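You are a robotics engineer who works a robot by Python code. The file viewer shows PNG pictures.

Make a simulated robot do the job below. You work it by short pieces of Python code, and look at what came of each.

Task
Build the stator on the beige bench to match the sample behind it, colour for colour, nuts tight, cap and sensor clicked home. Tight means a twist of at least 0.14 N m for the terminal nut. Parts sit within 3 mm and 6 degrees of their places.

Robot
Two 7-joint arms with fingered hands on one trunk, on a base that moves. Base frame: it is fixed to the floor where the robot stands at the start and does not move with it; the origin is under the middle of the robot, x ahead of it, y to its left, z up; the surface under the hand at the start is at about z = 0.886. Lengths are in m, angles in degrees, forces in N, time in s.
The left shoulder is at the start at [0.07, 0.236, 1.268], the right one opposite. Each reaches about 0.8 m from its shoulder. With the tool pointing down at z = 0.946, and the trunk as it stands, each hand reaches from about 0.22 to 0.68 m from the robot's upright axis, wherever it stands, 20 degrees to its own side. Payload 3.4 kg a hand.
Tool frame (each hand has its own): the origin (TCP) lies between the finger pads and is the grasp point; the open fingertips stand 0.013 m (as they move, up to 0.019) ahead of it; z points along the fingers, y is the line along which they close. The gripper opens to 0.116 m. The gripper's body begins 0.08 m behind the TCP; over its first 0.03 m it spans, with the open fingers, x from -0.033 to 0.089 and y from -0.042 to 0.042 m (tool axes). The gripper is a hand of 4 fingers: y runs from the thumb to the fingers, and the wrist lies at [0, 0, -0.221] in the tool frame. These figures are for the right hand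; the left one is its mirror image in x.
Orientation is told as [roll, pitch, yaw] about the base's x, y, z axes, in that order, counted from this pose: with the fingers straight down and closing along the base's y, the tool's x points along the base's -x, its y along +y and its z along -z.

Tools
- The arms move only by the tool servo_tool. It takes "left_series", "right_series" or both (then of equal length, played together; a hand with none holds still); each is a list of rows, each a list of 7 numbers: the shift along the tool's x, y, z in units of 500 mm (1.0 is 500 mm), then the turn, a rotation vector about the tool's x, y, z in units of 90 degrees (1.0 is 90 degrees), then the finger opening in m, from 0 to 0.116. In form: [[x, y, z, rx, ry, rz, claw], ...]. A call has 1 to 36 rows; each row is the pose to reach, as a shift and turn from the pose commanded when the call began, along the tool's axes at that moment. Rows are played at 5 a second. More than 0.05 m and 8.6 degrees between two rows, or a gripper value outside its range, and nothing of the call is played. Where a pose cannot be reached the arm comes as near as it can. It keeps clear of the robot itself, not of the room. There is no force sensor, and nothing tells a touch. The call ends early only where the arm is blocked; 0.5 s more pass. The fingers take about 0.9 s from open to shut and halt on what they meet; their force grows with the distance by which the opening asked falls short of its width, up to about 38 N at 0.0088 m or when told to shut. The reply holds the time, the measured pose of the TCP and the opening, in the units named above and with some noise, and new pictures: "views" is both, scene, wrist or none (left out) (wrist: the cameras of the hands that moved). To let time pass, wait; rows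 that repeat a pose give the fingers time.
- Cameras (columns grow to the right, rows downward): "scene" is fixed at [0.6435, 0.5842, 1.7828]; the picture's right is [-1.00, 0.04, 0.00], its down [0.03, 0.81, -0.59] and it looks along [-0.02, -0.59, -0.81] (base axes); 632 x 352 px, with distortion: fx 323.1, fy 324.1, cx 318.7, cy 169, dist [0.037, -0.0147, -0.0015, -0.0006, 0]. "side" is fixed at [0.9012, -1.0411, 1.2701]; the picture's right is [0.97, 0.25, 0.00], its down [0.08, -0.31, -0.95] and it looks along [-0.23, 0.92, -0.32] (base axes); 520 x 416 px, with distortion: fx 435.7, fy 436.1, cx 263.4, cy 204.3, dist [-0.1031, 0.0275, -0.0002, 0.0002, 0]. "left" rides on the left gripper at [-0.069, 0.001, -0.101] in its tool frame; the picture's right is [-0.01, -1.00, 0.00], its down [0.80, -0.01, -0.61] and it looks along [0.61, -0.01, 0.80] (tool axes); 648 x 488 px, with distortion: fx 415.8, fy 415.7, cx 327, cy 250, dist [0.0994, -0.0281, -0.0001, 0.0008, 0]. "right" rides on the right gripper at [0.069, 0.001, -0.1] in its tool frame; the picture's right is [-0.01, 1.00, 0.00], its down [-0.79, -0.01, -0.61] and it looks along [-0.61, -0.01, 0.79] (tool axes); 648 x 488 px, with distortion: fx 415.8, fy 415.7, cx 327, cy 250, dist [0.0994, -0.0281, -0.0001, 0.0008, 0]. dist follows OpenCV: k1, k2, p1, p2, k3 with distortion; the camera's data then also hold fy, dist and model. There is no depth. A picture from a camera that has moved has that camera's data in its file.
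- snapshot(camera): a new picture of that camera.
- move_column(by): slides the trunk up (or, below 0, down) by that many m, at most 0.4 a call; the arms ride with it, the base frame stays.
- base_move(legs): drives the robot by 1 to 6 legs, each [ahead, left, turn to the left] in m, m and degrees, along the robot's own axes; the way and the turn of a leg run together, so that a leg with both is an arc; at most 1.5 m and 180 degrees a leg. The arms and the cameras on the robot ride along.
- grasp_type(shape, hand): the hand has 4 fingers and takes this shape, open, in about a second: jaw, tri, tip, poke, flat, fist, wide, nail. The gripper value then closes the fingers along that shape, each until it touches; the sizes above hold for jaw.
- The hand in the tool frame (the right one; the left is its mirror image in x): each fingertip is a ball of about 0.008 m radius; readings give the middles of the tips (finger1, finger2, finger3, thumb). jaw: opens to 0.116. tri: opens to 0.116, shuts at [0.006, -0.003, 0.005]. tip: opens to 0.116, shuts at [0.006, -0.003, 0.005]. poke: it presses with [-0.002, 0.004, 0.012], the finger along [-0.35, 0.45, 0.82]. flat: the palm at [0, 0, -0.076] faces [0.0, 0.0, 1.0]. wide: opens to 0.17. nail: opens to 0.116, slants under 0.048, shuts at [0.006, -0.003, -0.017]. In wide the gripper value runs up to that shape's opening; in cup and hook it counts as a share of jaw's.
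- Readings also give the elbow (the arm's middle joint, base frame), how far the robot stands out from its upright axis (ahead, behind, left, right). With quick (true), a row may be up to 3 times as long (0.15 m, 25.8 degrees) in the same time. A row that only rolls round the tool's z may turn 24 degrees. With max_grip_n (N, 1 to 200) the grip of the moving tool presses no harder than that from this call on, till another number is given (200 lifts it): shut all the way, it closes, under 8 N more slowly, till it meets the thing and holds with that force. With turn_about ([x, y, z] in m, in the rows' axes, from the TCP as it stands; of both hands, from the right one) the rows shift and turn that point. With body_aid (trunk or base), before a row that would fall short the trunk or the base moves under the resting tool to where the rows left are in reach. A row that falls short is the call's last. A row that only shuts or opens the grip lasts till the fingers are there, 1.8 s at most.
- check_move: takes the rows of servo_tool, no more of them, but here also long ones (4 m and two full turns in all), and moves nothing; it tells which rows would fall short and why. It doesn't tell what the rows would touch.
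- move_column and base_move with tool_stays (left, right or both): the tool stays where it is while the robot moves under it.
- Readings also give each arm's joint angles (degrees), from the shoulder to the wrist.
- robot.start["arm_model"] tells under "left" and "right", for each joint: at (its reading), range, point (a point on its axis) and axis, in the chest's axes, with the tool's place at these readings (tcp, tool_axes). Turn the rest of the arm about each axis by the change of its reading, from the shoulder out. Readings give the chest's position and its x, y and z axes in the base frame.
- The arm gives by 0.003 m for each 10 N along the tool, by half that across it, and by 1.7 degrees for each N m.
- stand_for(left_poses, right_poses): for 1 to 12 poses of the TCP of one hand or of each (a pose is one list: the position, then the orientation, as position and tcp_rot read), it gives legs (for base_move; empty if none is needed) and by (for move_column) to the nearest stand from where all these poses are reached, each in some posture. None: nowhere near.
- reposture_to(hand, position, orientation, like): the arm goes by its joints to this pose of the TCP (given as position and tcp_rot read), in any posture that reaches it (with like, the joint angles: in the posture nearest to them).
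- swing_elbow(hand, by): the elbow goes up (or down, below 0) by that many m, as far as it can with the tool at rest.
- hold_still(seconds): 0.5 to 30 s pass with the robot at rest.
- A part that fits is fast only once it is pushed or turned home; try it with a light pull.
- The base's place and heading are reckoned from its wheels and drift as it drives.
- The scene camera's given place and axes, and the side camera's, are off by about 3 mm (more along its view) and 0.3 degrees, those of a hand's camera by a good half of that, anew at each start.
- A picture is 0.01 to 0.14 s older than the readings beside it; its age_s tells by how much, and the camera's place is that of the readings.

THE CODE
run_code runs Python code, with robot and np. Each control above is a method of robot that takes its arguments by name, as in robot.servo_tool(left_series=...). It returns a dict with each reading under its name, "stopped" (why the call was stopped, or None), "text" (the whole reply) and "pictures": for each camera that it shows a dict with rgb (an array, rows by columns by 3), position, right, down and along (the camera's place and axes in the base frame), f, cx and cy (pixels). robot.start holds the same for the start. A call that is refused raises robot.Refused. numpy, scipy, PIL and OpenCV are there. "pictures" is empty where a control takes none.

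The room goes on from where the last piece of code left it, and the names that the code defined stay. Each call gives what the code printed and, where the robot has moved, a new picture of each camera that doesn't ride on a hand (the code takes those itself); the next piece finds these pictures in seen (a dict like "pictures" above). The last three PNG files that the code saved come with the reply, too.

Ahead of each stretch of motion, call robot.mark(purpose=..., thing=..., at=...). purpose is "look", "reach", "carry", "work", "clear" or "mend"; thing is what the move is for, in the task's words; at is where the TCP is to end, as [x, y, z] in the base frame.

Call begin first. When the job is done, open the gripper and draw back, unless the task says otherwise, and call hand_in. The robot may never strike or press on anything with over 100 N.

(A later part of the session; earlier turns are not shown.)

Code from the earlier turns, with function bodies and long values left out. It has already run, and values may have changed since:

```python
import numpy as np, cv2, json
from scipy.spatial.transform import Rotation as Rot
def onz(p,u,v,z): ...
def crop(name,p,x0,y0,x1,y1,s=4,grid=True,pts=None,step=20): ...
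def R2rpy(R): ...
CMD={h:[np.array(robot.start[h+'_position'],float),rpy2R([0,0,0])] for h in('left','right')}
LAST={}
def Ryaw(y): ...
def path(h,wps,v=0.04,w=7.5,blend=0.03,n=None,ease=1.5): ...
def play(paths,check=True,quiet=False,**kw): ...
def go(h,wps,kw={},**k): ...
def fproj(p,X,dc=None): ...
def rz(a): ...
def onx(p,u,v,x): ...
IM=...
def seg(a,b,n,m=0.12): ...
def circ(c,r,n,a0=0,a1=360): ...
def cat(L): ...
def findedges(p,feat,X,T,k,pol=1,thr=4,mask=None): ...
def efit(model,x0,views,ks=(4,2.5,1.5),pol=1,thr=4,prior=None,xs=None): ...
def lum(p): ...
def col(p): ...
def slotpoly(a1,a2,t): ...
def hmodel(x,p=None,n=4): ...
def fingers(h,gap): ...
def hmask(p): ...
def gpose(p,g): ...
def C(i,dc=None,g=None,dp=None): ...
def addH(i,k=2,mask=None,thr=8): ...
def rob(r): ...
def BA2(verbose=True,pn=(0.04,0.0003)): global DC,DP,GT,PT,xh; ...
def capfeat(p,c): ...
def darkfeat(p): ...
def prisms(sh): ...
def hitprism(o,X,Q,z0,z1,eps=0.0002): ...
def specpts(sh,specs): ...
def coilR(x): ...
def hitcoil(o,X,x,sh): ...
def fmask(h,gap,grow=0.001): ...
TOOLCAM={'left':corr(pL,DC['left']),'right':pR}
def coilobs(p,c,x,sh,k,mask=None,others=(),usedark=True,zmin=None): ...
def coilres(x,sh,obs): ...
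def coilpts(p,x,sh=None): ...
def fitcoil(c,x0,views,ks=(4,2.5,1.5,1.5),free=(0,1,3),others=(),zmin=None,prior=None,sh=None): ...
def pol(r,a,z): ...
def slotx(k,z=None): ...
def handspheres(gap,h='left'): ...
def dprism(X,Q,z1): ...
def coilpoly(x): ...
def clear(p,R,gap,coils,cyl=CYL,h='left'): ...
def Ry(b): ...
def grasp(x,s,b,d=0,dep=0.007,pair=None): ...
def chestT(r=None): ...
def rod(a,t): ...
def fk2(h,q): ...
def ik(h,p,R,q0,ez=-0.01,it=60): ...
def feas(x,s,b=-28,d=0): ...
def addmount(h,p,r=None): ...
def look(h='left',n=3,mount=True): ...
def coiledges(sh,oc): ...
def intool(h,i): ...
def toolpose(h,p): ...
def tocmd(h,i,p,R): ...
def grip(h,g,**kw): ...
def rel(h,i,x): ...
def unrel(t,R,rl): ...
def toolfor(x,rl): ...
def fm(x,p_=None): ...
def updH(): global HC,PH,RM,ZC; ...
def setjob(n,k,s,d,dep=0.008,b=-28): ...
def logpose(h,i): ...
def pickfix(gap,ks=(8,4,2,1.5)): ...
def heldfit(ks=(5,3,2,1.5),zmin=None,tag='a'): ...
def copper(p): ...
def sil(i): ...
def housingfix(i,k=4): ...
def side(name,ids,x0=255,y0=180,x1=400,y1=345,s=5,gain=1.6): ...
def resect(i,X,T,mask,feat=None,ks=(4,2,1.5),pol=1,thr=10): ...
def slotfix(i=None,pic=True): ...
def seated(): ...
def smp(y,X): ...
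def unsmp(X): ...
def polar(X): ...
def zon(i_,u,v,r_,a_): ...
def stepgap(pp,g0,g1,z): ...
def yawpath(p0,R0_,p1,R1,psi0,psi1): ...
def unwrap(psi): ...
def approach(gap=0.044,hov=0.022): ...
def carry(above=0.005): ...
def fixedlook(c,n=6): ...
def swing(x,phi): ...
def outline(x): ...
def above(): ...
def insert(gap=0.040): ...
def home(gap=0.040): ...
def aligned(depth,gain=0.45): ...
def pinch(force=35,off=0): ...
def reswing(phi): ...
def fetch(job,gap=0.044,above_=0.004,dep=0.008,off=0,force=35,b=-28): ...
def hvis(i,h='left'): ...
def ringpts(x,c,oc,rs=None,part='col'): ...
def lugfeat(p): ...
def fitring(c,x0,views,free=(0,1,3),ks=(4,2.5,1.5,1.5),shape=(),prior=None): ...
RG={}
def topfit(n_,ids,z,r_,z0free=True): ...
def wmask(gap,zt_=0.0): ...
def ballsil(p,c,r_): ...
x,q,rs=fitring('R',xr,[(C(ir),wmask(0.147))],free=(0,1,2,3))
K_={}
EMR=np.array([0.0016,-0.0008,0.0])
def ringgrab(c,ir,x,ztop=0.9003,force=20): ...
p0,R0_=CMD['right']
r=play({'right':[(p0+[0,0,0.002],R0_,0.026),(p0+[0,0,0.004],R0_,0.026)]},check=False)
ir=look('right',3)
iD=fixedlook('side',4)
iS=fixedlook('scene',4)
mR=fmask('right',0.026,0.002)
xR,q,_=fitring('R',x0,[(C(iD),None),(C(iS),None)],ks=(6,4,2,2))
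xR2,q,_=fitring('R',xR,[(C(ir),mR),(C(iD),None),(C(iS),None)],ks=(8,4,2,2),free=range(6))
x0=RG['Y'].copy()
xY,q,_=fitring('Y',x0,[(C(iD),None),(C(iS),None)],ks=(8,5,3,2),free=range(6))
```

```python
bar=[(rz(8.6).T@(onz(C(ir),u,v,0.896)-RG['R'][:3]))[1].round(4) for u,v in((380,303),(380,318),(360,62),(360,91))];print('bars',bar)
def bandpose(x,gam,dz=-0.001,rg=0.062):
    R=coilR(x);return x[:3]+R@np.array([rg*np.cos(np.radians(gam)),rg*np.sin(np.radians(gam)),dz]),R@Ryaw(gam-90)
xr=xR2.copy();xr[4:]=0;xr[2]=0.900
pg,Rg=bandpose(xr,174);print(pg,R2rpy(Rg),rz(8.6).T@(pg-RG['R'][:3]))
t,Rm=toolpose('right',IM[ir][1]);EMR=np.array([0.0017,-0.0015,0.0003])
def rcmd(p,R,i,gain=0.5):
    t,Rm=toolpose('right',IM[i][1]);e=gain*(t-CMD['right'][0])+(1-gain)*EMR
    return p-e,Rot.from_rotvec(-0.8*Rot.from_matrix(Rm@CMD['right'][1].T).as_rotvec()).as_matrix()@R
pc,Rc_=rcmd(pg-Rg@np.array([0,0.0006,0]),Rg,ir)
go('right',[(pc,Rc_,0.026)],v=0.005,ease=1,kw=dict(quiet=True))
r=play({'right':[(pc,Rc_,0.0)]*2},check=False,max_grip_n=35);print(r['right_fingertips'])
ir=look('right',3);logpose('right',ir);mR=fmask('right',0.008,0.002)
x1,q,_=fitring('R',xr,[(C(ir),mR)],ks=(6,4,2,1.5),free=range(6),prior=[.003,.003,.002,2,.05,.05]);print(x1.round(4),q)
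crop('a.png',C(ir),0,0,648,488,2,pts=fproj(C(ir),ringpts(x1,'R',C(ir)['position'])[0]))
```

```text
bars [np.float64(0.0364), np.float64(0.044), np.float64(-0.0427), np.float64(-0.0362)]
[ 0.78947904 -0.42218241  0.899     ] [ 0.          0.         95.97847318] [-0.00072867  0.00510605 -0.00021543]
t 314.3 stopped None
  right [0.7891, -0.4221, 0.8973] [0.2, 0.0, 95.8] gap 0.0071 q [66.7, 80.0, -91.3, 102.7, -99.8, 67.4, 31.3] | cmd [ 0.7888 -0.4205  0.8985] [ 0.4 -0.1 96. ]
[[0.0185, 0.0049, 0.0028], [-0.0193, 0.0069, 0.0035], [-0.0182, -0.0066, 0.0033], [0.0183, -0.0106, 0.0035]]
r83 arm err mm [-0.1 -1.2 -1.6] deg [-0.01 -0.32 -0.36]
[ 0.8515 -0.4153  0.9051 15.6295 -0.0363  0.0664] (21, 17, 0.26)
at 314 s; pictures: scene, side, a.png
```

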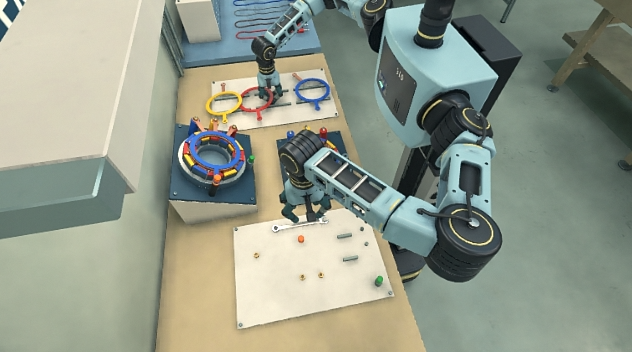

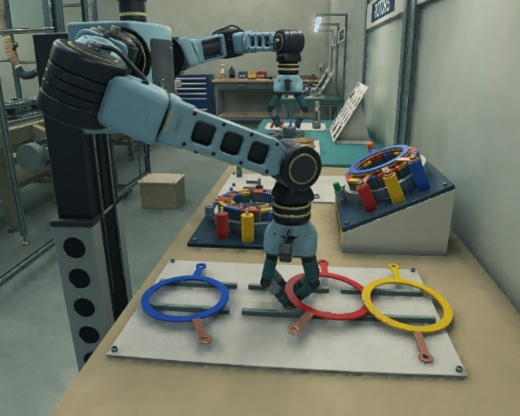

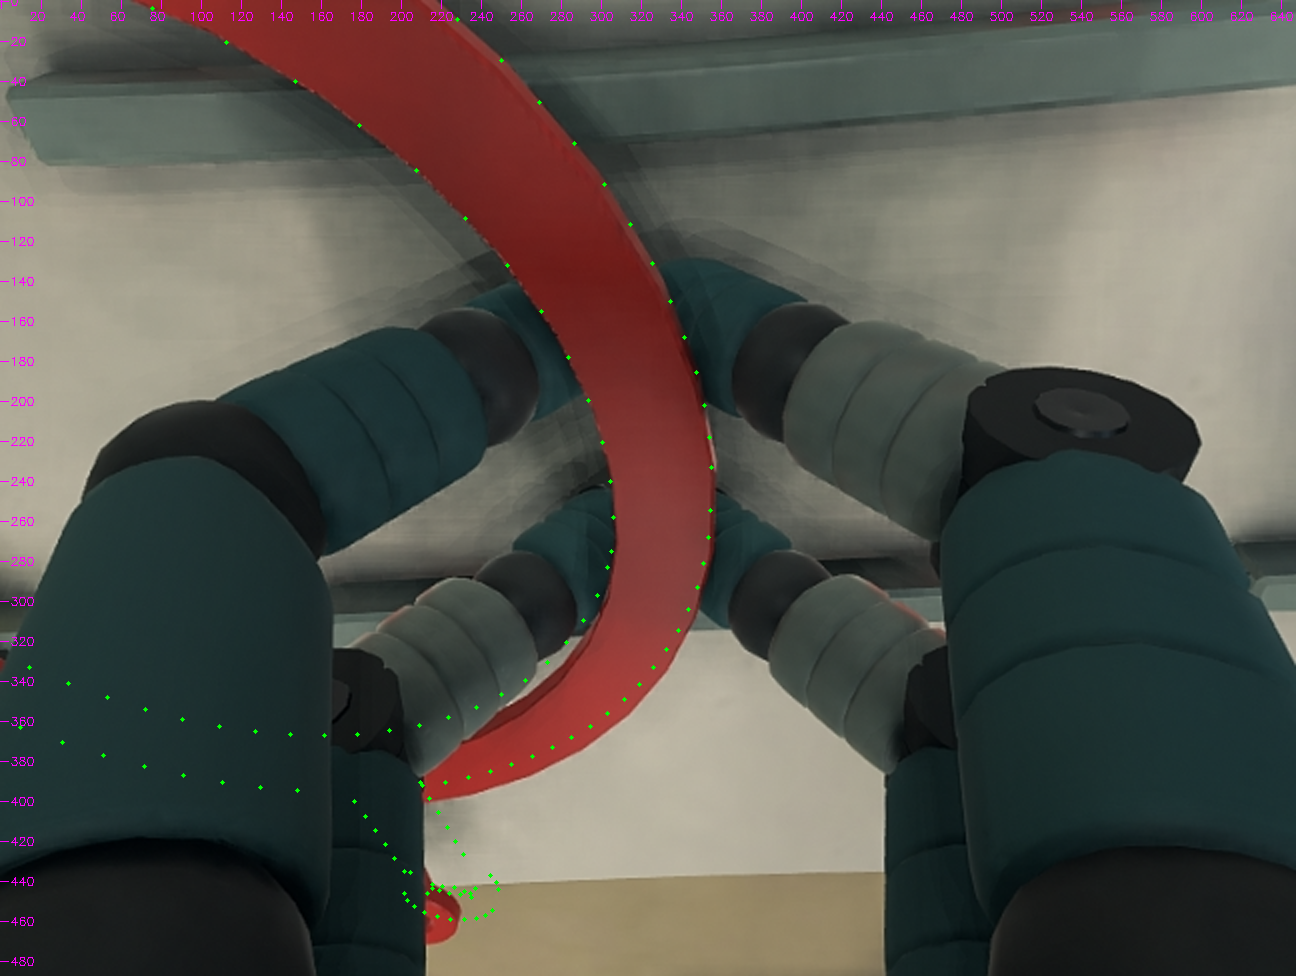

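```python
p0,R0_=CMD['right']
r=play({'right':[(p0+[0,0,0.001],R0_,0.028),(p0+[0,0,0.0024],R0_,0.028),(p0+[0,0,0.0024],R0_,0.028)]},check=False);print(r['right_fingertips'])
ir=look('right',3);iD=fixedlook('side',4);iS=fixedlook('scene',4);t,R=logpose('right',ir);print(t.round(4))
mR=fmask('right',0.024,0.002)
xa,q,_=fitring('R',xr,[(C(iD),None),(C(iS),None)],ks=(6,4,2,2),free=range(6));print(xa.round(4),q)
xb,q,_=fitring('R',xa,[(C(ir),mR)],ks=(10,5,2,2),free=range(6),prior=[.003,.003,.003,2,.02,.02]);print(xb.round(4),q)
pt=intool('right',ir);B=np.concatenate([ballsil(pt,np.array(f_),0.008) for f_ in LAST['right_fingertips']])
crop('a.png',C(ir),0,0,648,488,2,pts=np.concatenate([B,fproj(C(ir),ringpts(xb,'R',C(ir)['position'])[0])]))
B=np.concatenate([ballsil(C(iD),t+R@np.array(f_),0.008) for f_ in LAST['right_fingertips']])
crop('b.png',C(iD),250,270,340,345,14,pts=np.concatenate([B,fproj(C(iD),ringpts(xa,'R',C(iD)['position'])[0])]))
```

```text
t 315.9 stopped None
  right [0.7904, -0.4216, 0.9016] [0.2, 0.0, 95.8] gap 0.0285 q [66.9, 80.1, -91.1, 102.8, -99.6, 67.8, 31.2] | cmd [ 0.7888 -0.4205  0.9009] [ 0.4 -0.1 96. ]
[[0.0192, 0.0225, 0.0048], [-0.0195, 0.0221, 0.0033], [-0.0191, -0.0221, 0.0048], [0.0189, -0.0217, 0.0042]]
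r84 arm err mm [ 1.7 -1.   1.2] deg [-0.05 -0.29 -0.39]
[ 0.7905 -0.4216  0.9021]
[ 0.8528 -0.4118  0.8986 11.0582 -0.0036  0.0014] (292, 270, 0.21)
[ 0.8516 -0.4131  0.9009 10.6537  0.0079  0.0046] (73, 65, 0.2)
at 316 s; pictures: scene, side, a.png, b.png
```

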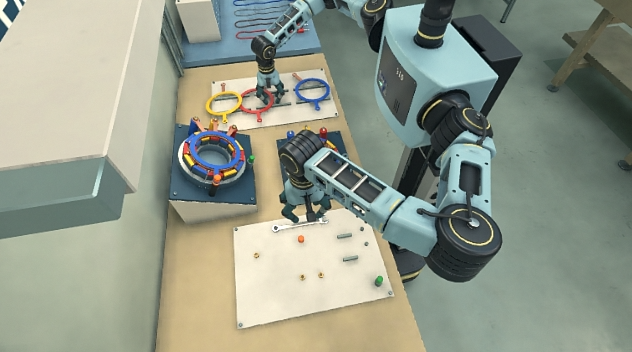

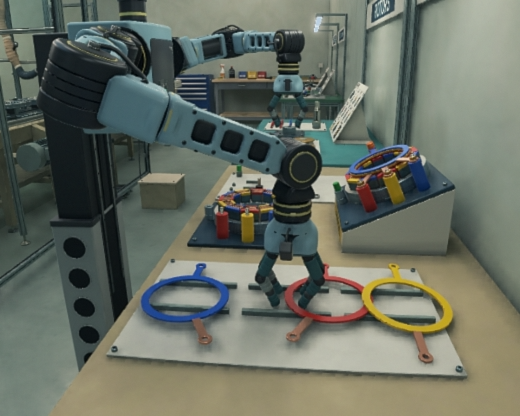

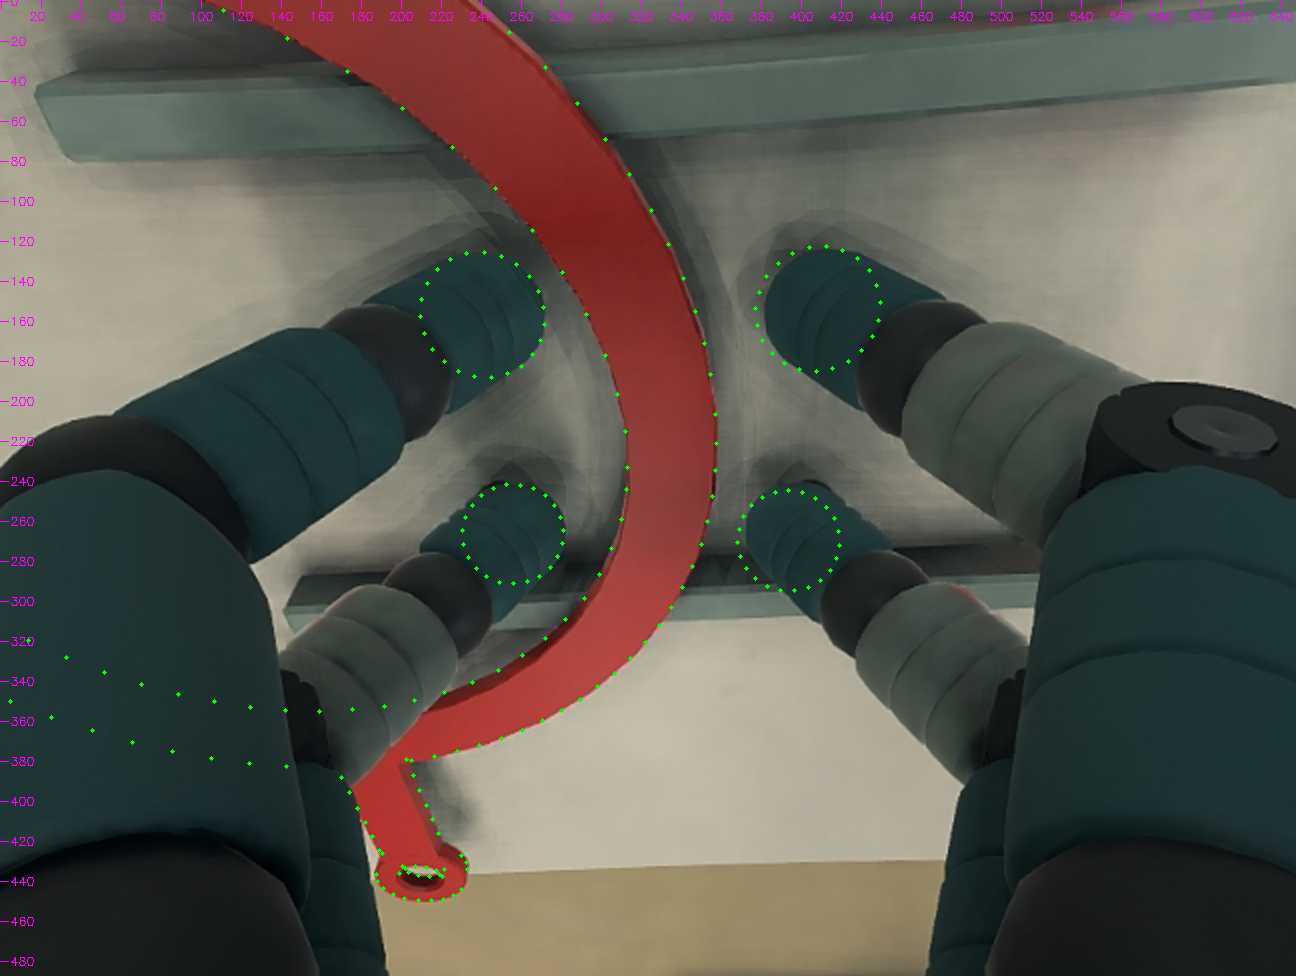

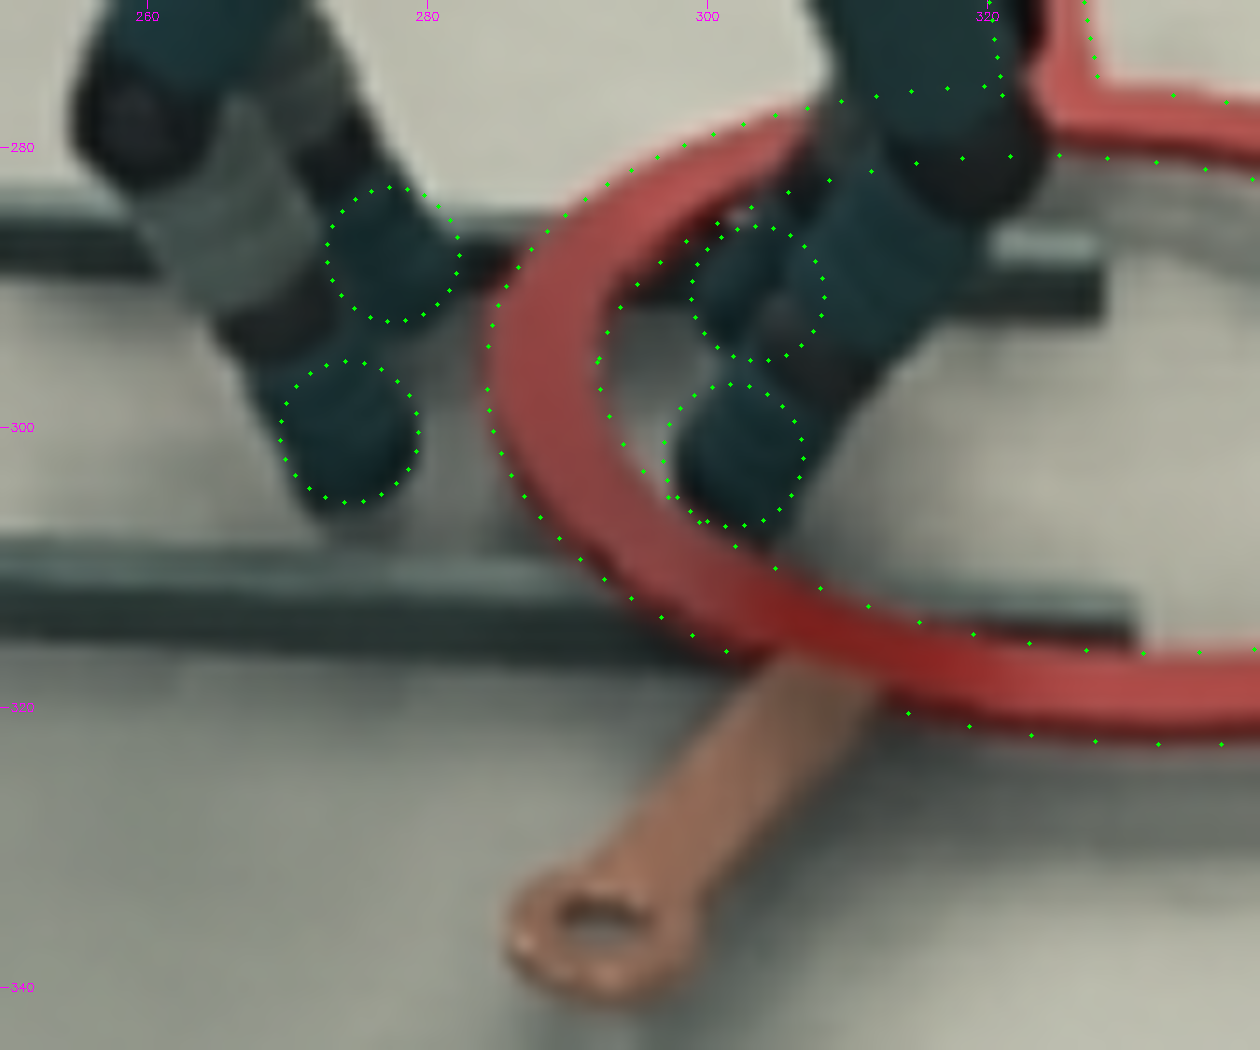

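```python
p0,R0_=CMD['right']
r=play({'right':[(p0+[0,0.001,-0.0003],R0_,0.028),(p0+[0,0.001,-0.0003],R0_,0.0)]},check=False,max_grip_n=20);print(r['right_fingertips'])
ir=look('right',3);logpose('right',ir);mR=fmask('right',0.012,0.002)
x1,q,_=fitring('R',xb,[(C(ir),mR)],ks=(8,4,2,1.5),free=range(6),prior=[.003,.003,.002,2,.03,.03]);print(x1.round(4),q)
crop('a.png',C(ir),0,0,648,488,2,pts=fproj(C(ir),ringpts(x1,'R',C(ir)['position'])[0]))
```

```text
t 317.8 stopped None
  right [0.7893, -0.4199, 0.9007] [0.2, 0.0, 95.8] gap 0.0098 q [66.8, 80.0, -91.1, 102.9, -99.8, 67.8, 31.5] | cmd [ 0.7888 -0.4195  0.9006] [ 0.4 -0.1 96. ]
[[0.0189, 0.0115, 0.0053], [-0.019, 0.0114, 0.0039], [-0.0188, -0.0114, 0.0043], [0.0182, -0.0128, 0.0047]]
r87 arm err mm [ 0.9 -2.5 -1.1] deg [-0.1  -0.27 -0.42]
[ 0.8513 -0.4154  0.9    10.6187  0.0038  0.0028] (48, 44, 0.24)
at 318 s; pictures: scene, side, a.png
```

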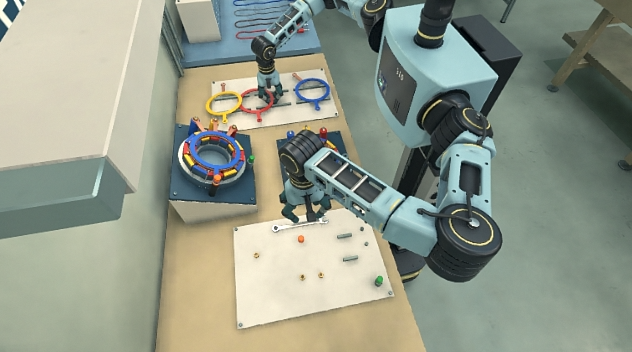

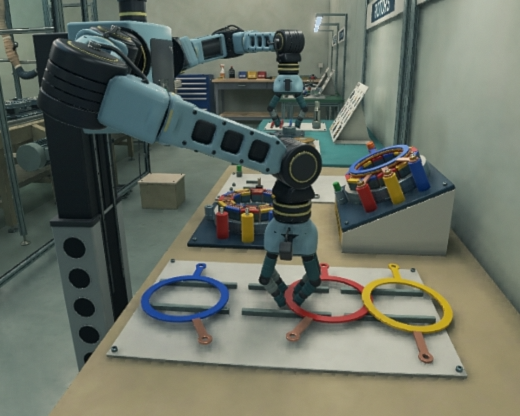

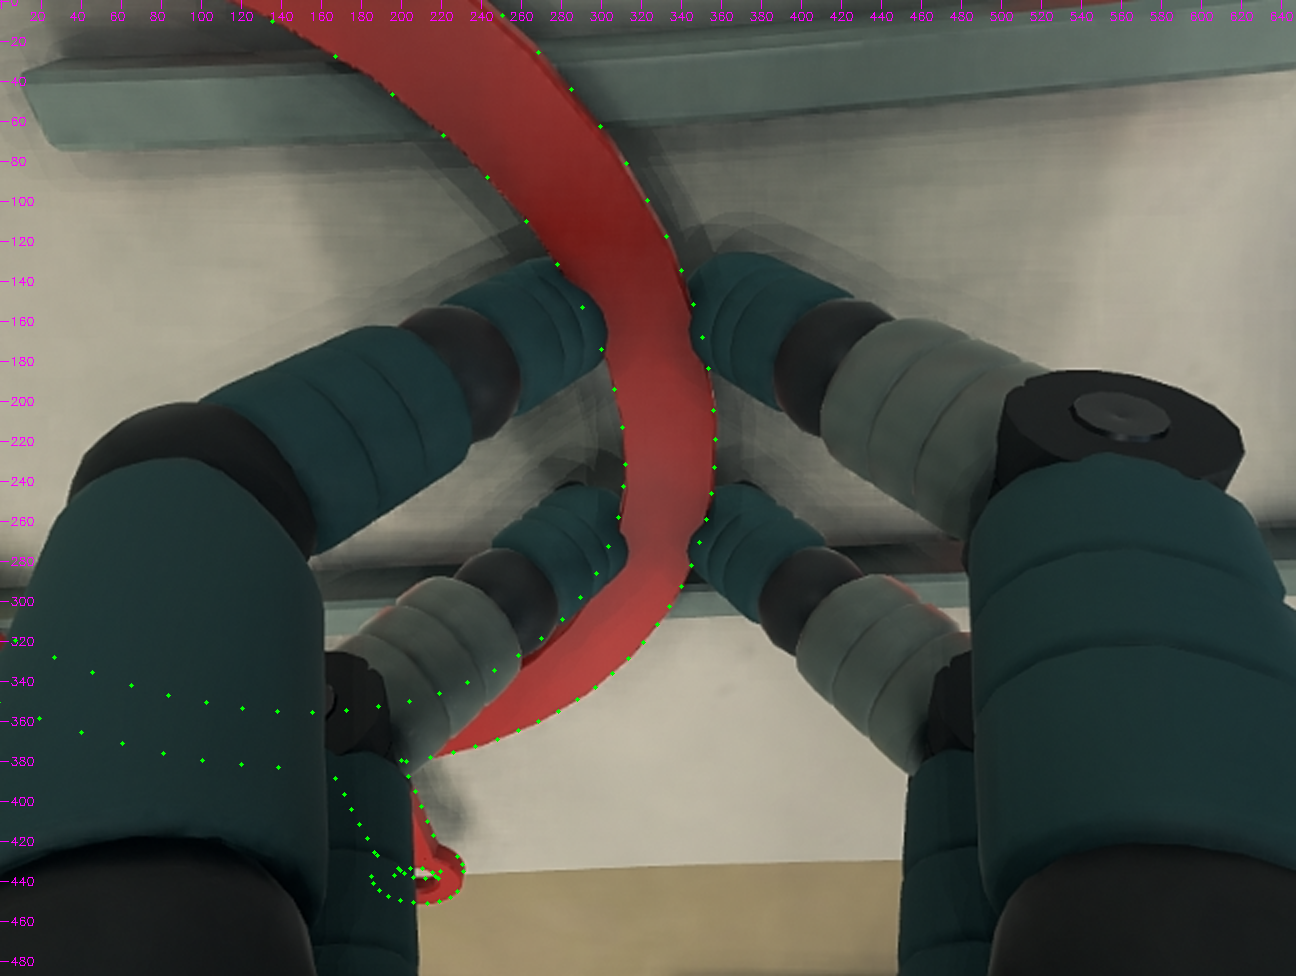

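```python
K_.update(c='R',RL=rel('right',ir,x1),i0=ir);print((K_['RL'][0]*1000).round(1))
p0,R0_=CMD['right'];ex=rz(8.6)[:,0]
r=go('right',[(p0-ex*0.034+[0,0,0.0005],R0_,0.0,0.010),(p0-ex*0.038+[0,0,0.025],R0_,0.0,0.008)],blend=0.004,ease=1);print(r['right_fingertips'])
def ringlook(extra=True,ks=(8,4,2,1.5)):
    c=K_['c'];ir=look('right',3);t,R=logpose('right',ir);K_['i']=ir;xp=unrel(t,R,K_['RL']);mR=fmask('right',0.010,0.002)
    x,q,_=fitring(c,xp,[(C(ir),mR)],ks=ks,free=range(6),prior=[.003,.003,.004,2,.06,.06]);print('pred',xp.round(4),'\nhand',x.round(4),q)
    iD=fixedlook('side',4);xa,q,_=fitring(c,x,[(C(iD),None)],ks=(4,3,2,2),free=range(6),prior=[.002,.002,.003,1,.05,.05]);print('side',xa.round(4),q)
    crop('a.png',C(ir),0,0,648,488,2,pts=fproj(C(ir),ringpts(x,c,C(ir)['position'])[0]))
    u,v=fproj(C(iD),x[:3])[0].astype(int);crop('b.png',C(iD),max(u-85,0),v-50,min(u+85,520),min(v+60,416),8,pts=np.concatenate([fproj(C(iD),ringpts(x,c,C(iD)['position'],None,pt_)[0]) for pt_ in('col','lug')]))
    K_['x']=x;return x,xa
x,xa=ringlook()
```

```text
[ -0.7 -62.   -0.7]
t 320.1 stopped None
  right [0.752, -0.4253, 0.927] [0.2, 0.0, 95.7] gap 0.0014 q [66.7, 88.6, -89.5, 113.7, -100.1, 69.5, 33.5] | cmd [ 0.7512 -0.4252  0.9256] [ 0.4 -0.1 96. ]
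[[0.0186, 0.0044, 0.0031], [-0.0191, 0.006, 0.0039], [-0.0193, -0.0058, 0.0047], [0.019, -0.0079, 0.003]]
r88 arm err mm [ 1.5 -0.5  0. ] deg [ 0.   -0.38 -0.41]
pred [ 0.8143 -0.419   0.9263 10.6283  0.0056  0.0008] 
hand [ 0.8108 -0.4192  0.918   9.9952 -0.0498  0.3547] (45, 41, 0.19)
side [ 0.8121 -0.4175  0.9153 10.0439 -0.0572  0.3625] (172, 144, 0.29)
at 320 s; pictures: scene, side, a.png, b.png
```

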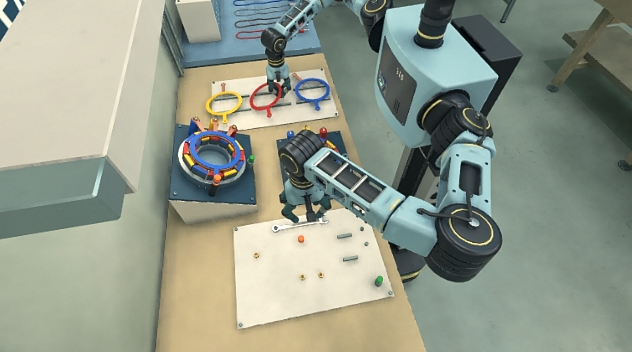

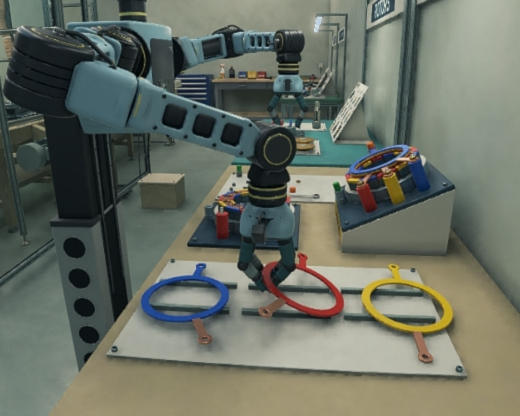

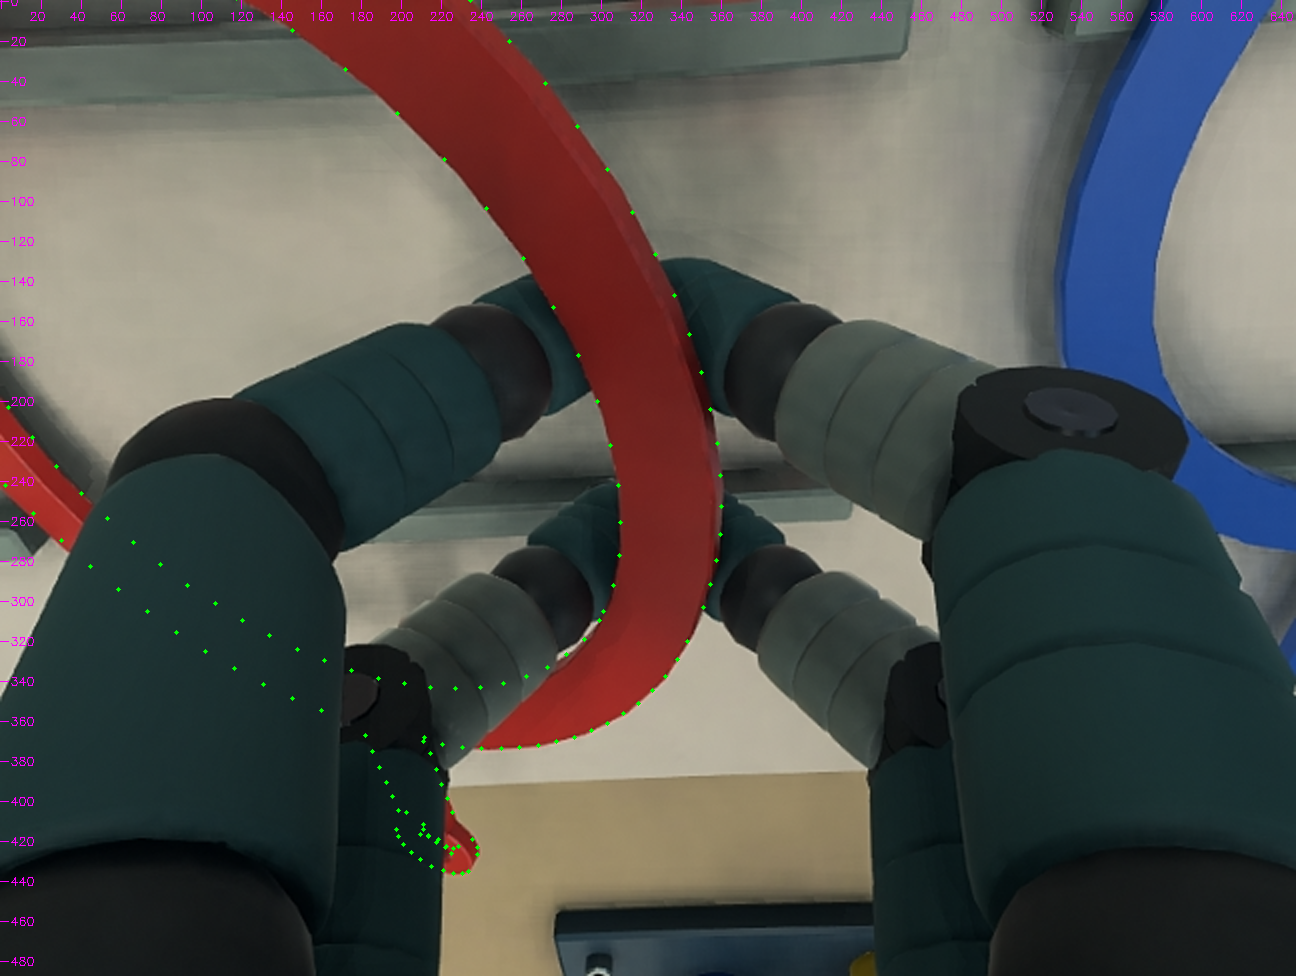

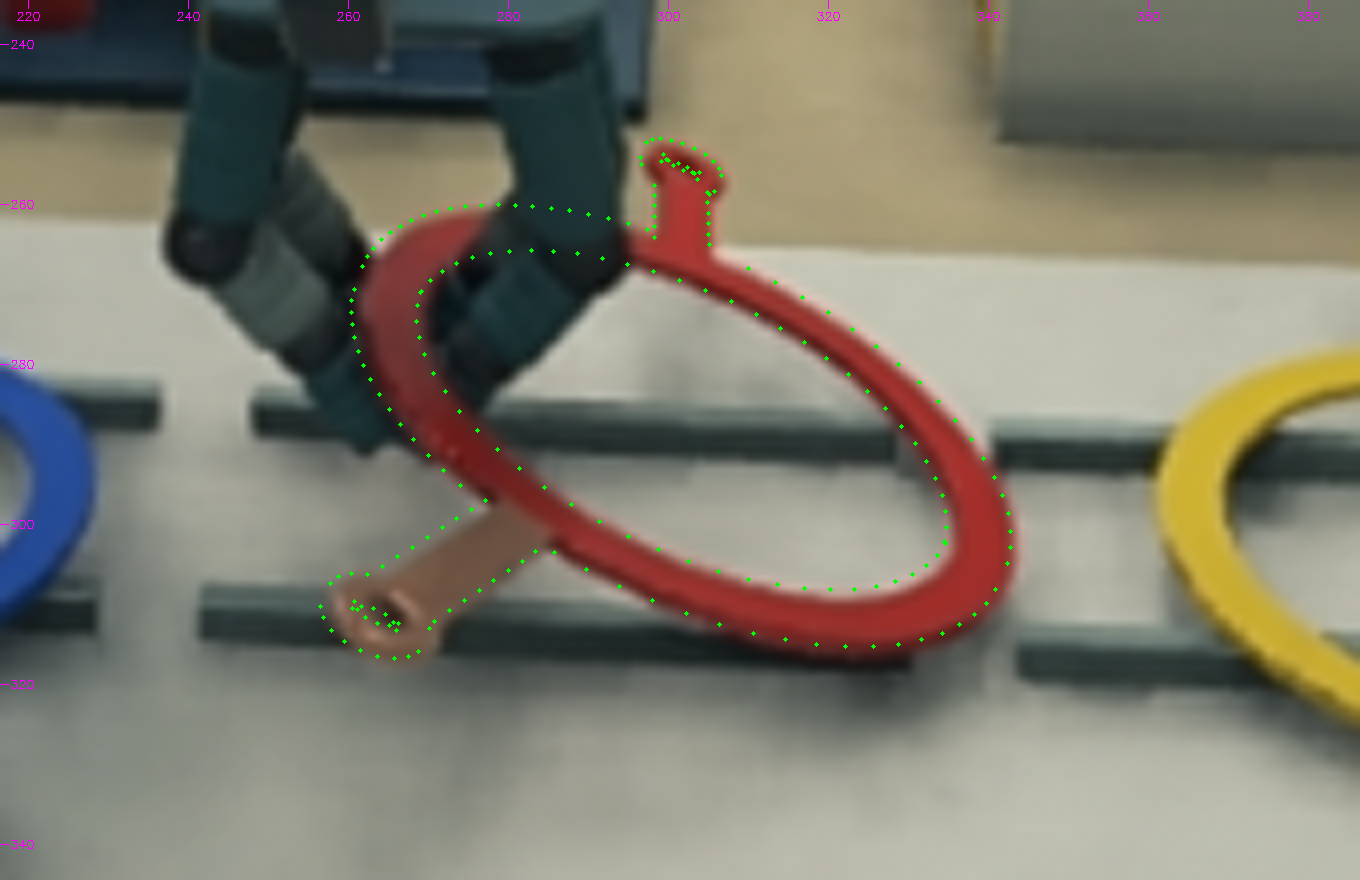

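```python
import inspect
iD=fixedlook('side',4); iS=fixedlook('scene',4); ir=look('right',3)
crop('a.png',C(iD),130,170,520,400,3)
crop('b.png',C(ir),0,0,648,488,2)
crop('c.png',C(iS),140,0,460,300,4)
print(LAST['text'])
```

```text
clock: 320.1
left_position: [0.6606, 0.198, 1.0926]
left_tcp_rot: [0.1, 0.3, 98.9]
left_finger_gap: 0.0392
left_shape: tip
left_fingertips: [[-0.0192, 0.0274, 0.005], [0.0192, 0.0288, 0.0047], [0.019, -0.0278, 0.0051], [-0.0186, -0.0276, 0.0046]]
left_joint angles: [109.6, 61.6, -104.2, 119.4, -80.3, 88.0, 53.1]
left_elbow: [0.4208, 0.3923, 1.3182]
right_position: [0.752, -0.4253, 0.927]
right_tcp_rot: [0.2, 0.0, 95.7]
right_finger_gap: 0.0014
right_shape: wide
right_fingertips: [[0.0186, 0.0044, 0.0031], [-0.0191, 0.006, 0.0039], [-0.0193, -0.0058, 0.0047], [0.019, -0.0079, 0.003]]
right_joint angles: [66.7, 88.6, -89.5, 113.7, -100.1, 69.5, 33.5]
right_elbow: [0.5148, -0.5786, 1.2629]
right joints allow a turn about the tool's z of: [130.0, -200.0]
trunk travel left (down, up): [-0.779, 0.161]
robot x, y, heading: [0.3043, -0.1067, 12.3]
stands out: [0.475, 0.263, 0.531, 0.571]
chest position: [0.3087, -0.1065, 1.273]
chest axes: [[0.977, 0.213, -0.0021], [-0.213, 0.977, 0.0006], [0.0022, -0.0001, 1.0]]
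at 320 s; pictures: a.png, b.png, c.png
```

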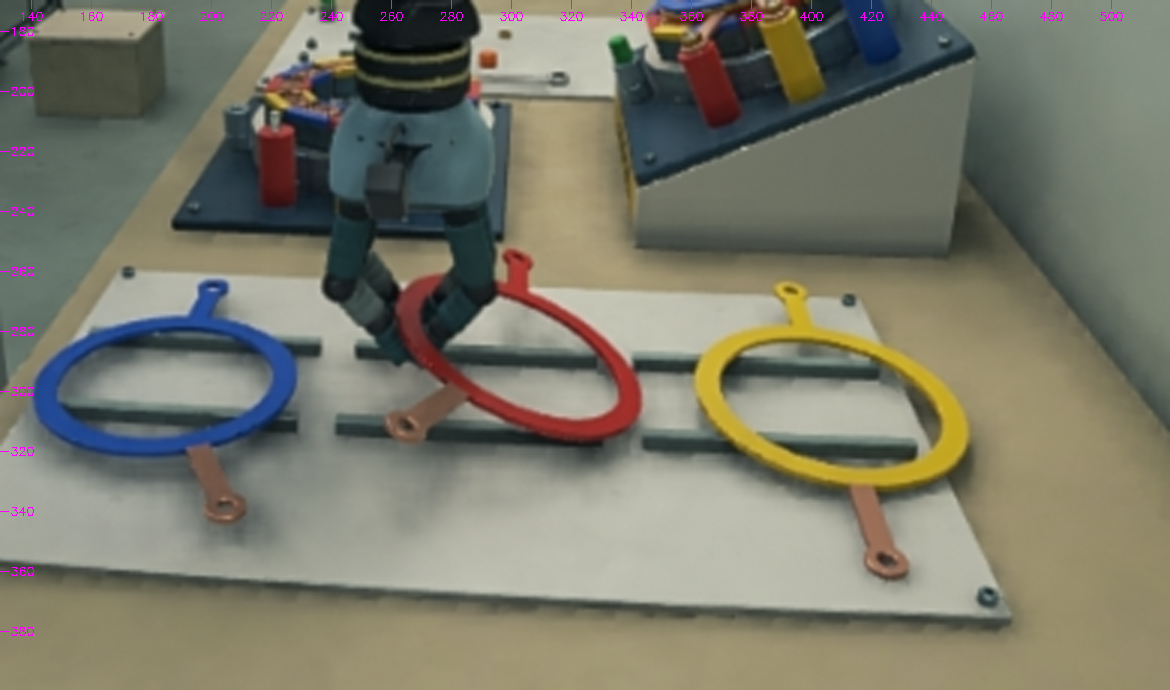

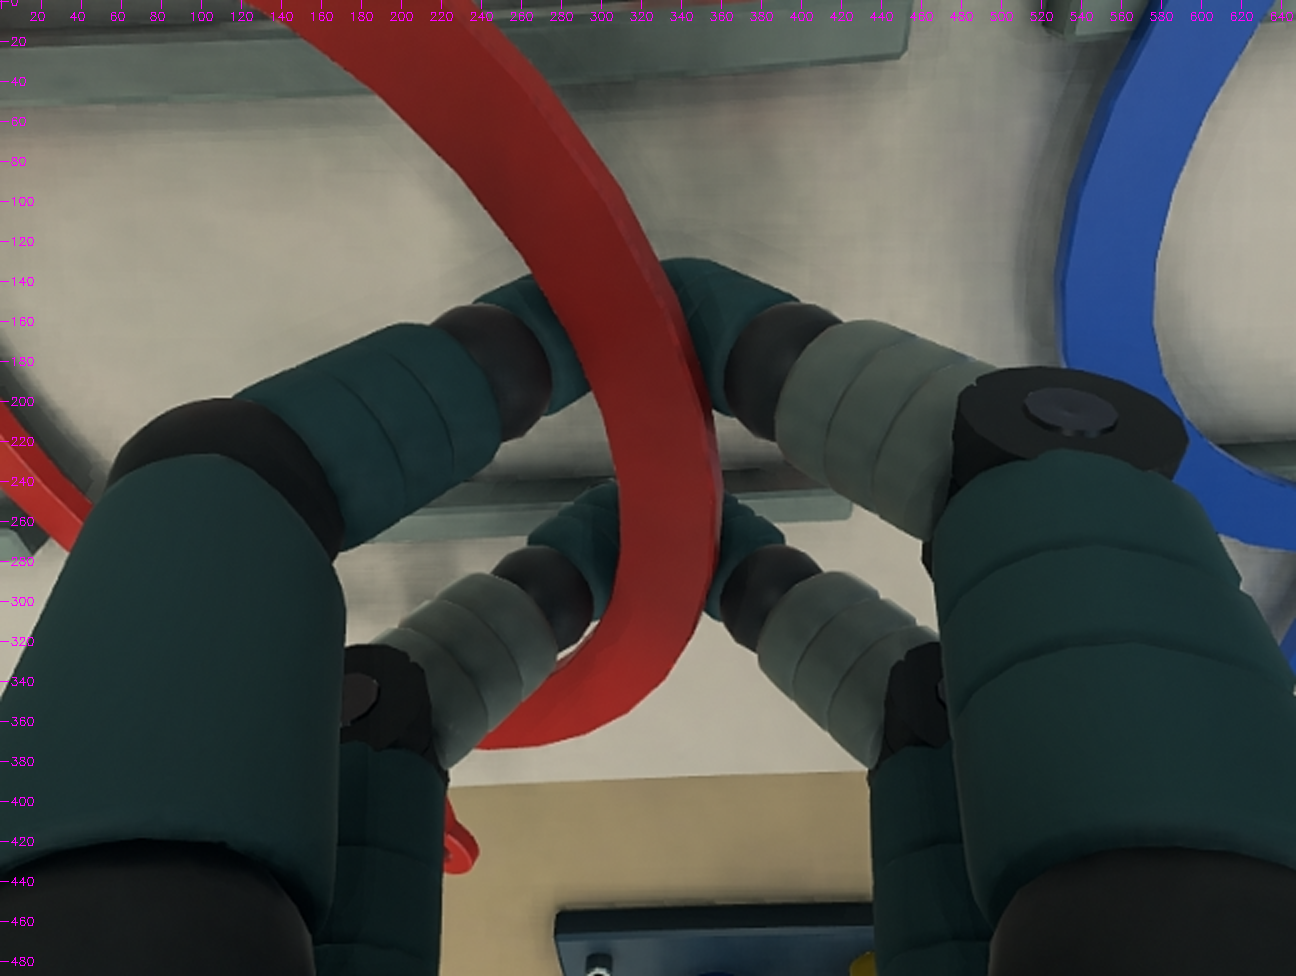

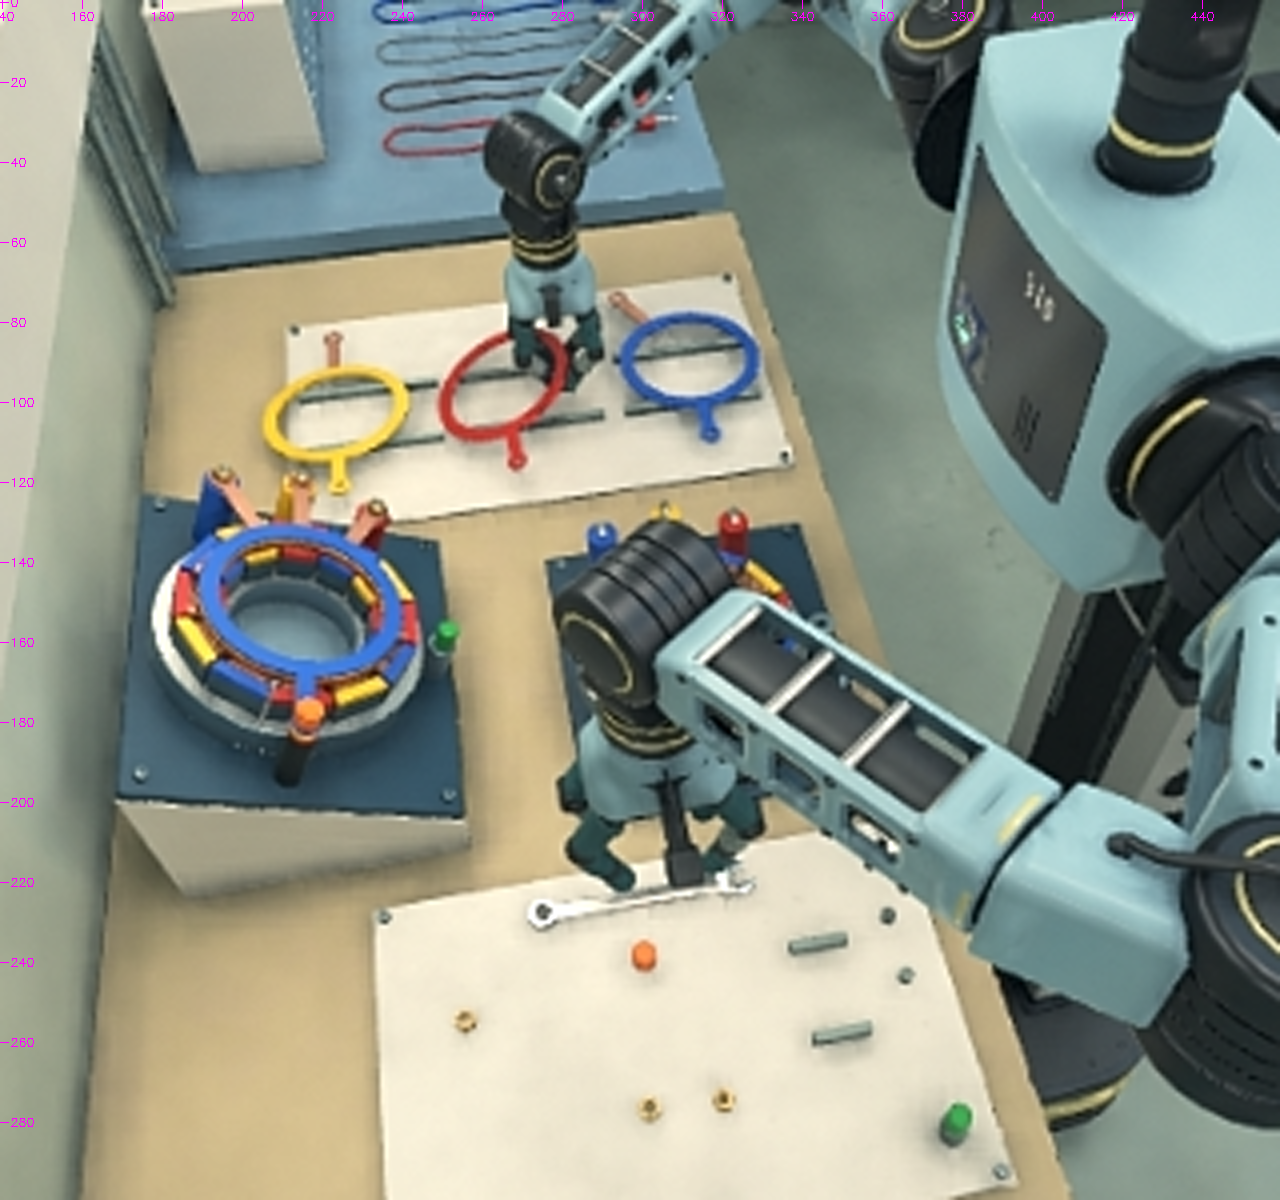

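```python
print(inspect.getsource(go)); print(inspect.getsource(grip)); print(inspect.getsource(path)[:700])
robot.mark(purpose='mend',thing='red ring',at=[0.734,-0.432,0.9012])
R0=CMD['right'][1].copy()
go('right',[((0.734,-0.432,0.9012),R0,0.0,0.008)],kw=dict(quiet=True))
pp=[(CMD['right'][0].copy(),R0,g) for g in (0.008,0.013,0.018,0.024,0.024)]
r=play({'right':pp},quiet=True)
print(r['right_position'],r['right_finger_gap'],r['right_fingertips'])
iD=fixedlook('side',4); ir=look('right',3)
crop('a.png',C(iD),130,170,520,400,3)
crop('b.png',C(ir),0,0,648,488,2)
```

```text
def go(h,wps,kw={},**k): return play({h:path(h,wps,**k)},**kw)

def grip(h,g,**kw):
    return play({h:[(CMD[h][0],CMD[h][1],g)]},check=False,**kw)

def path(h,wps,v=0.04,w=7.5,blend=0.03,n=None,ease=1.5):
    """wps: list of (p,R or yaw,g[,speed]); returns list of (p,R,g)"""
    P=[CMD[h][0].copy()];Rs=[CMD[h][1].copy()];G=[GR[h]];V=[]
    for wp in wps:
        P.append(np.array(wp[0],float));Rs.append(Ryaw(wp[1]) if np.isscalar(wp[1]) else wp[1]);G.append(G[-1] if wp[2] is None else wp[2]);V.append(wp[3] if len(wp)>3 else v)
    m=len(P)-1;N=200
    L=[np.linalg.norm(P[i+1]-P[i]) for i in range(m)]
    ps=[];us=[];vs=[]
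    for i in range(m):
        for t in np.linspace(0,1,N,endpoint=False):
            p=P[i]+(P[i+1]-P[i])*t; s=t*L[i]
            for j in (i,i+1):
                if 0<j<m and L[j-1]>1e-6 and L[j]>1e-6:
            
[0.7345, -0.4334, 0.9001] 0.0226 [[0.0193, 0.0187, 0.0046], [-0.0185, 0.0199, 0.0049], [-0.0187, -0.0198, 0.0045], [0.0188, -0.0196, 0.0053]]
at 324 s; pictures: scene, side, a.png, b.png
```

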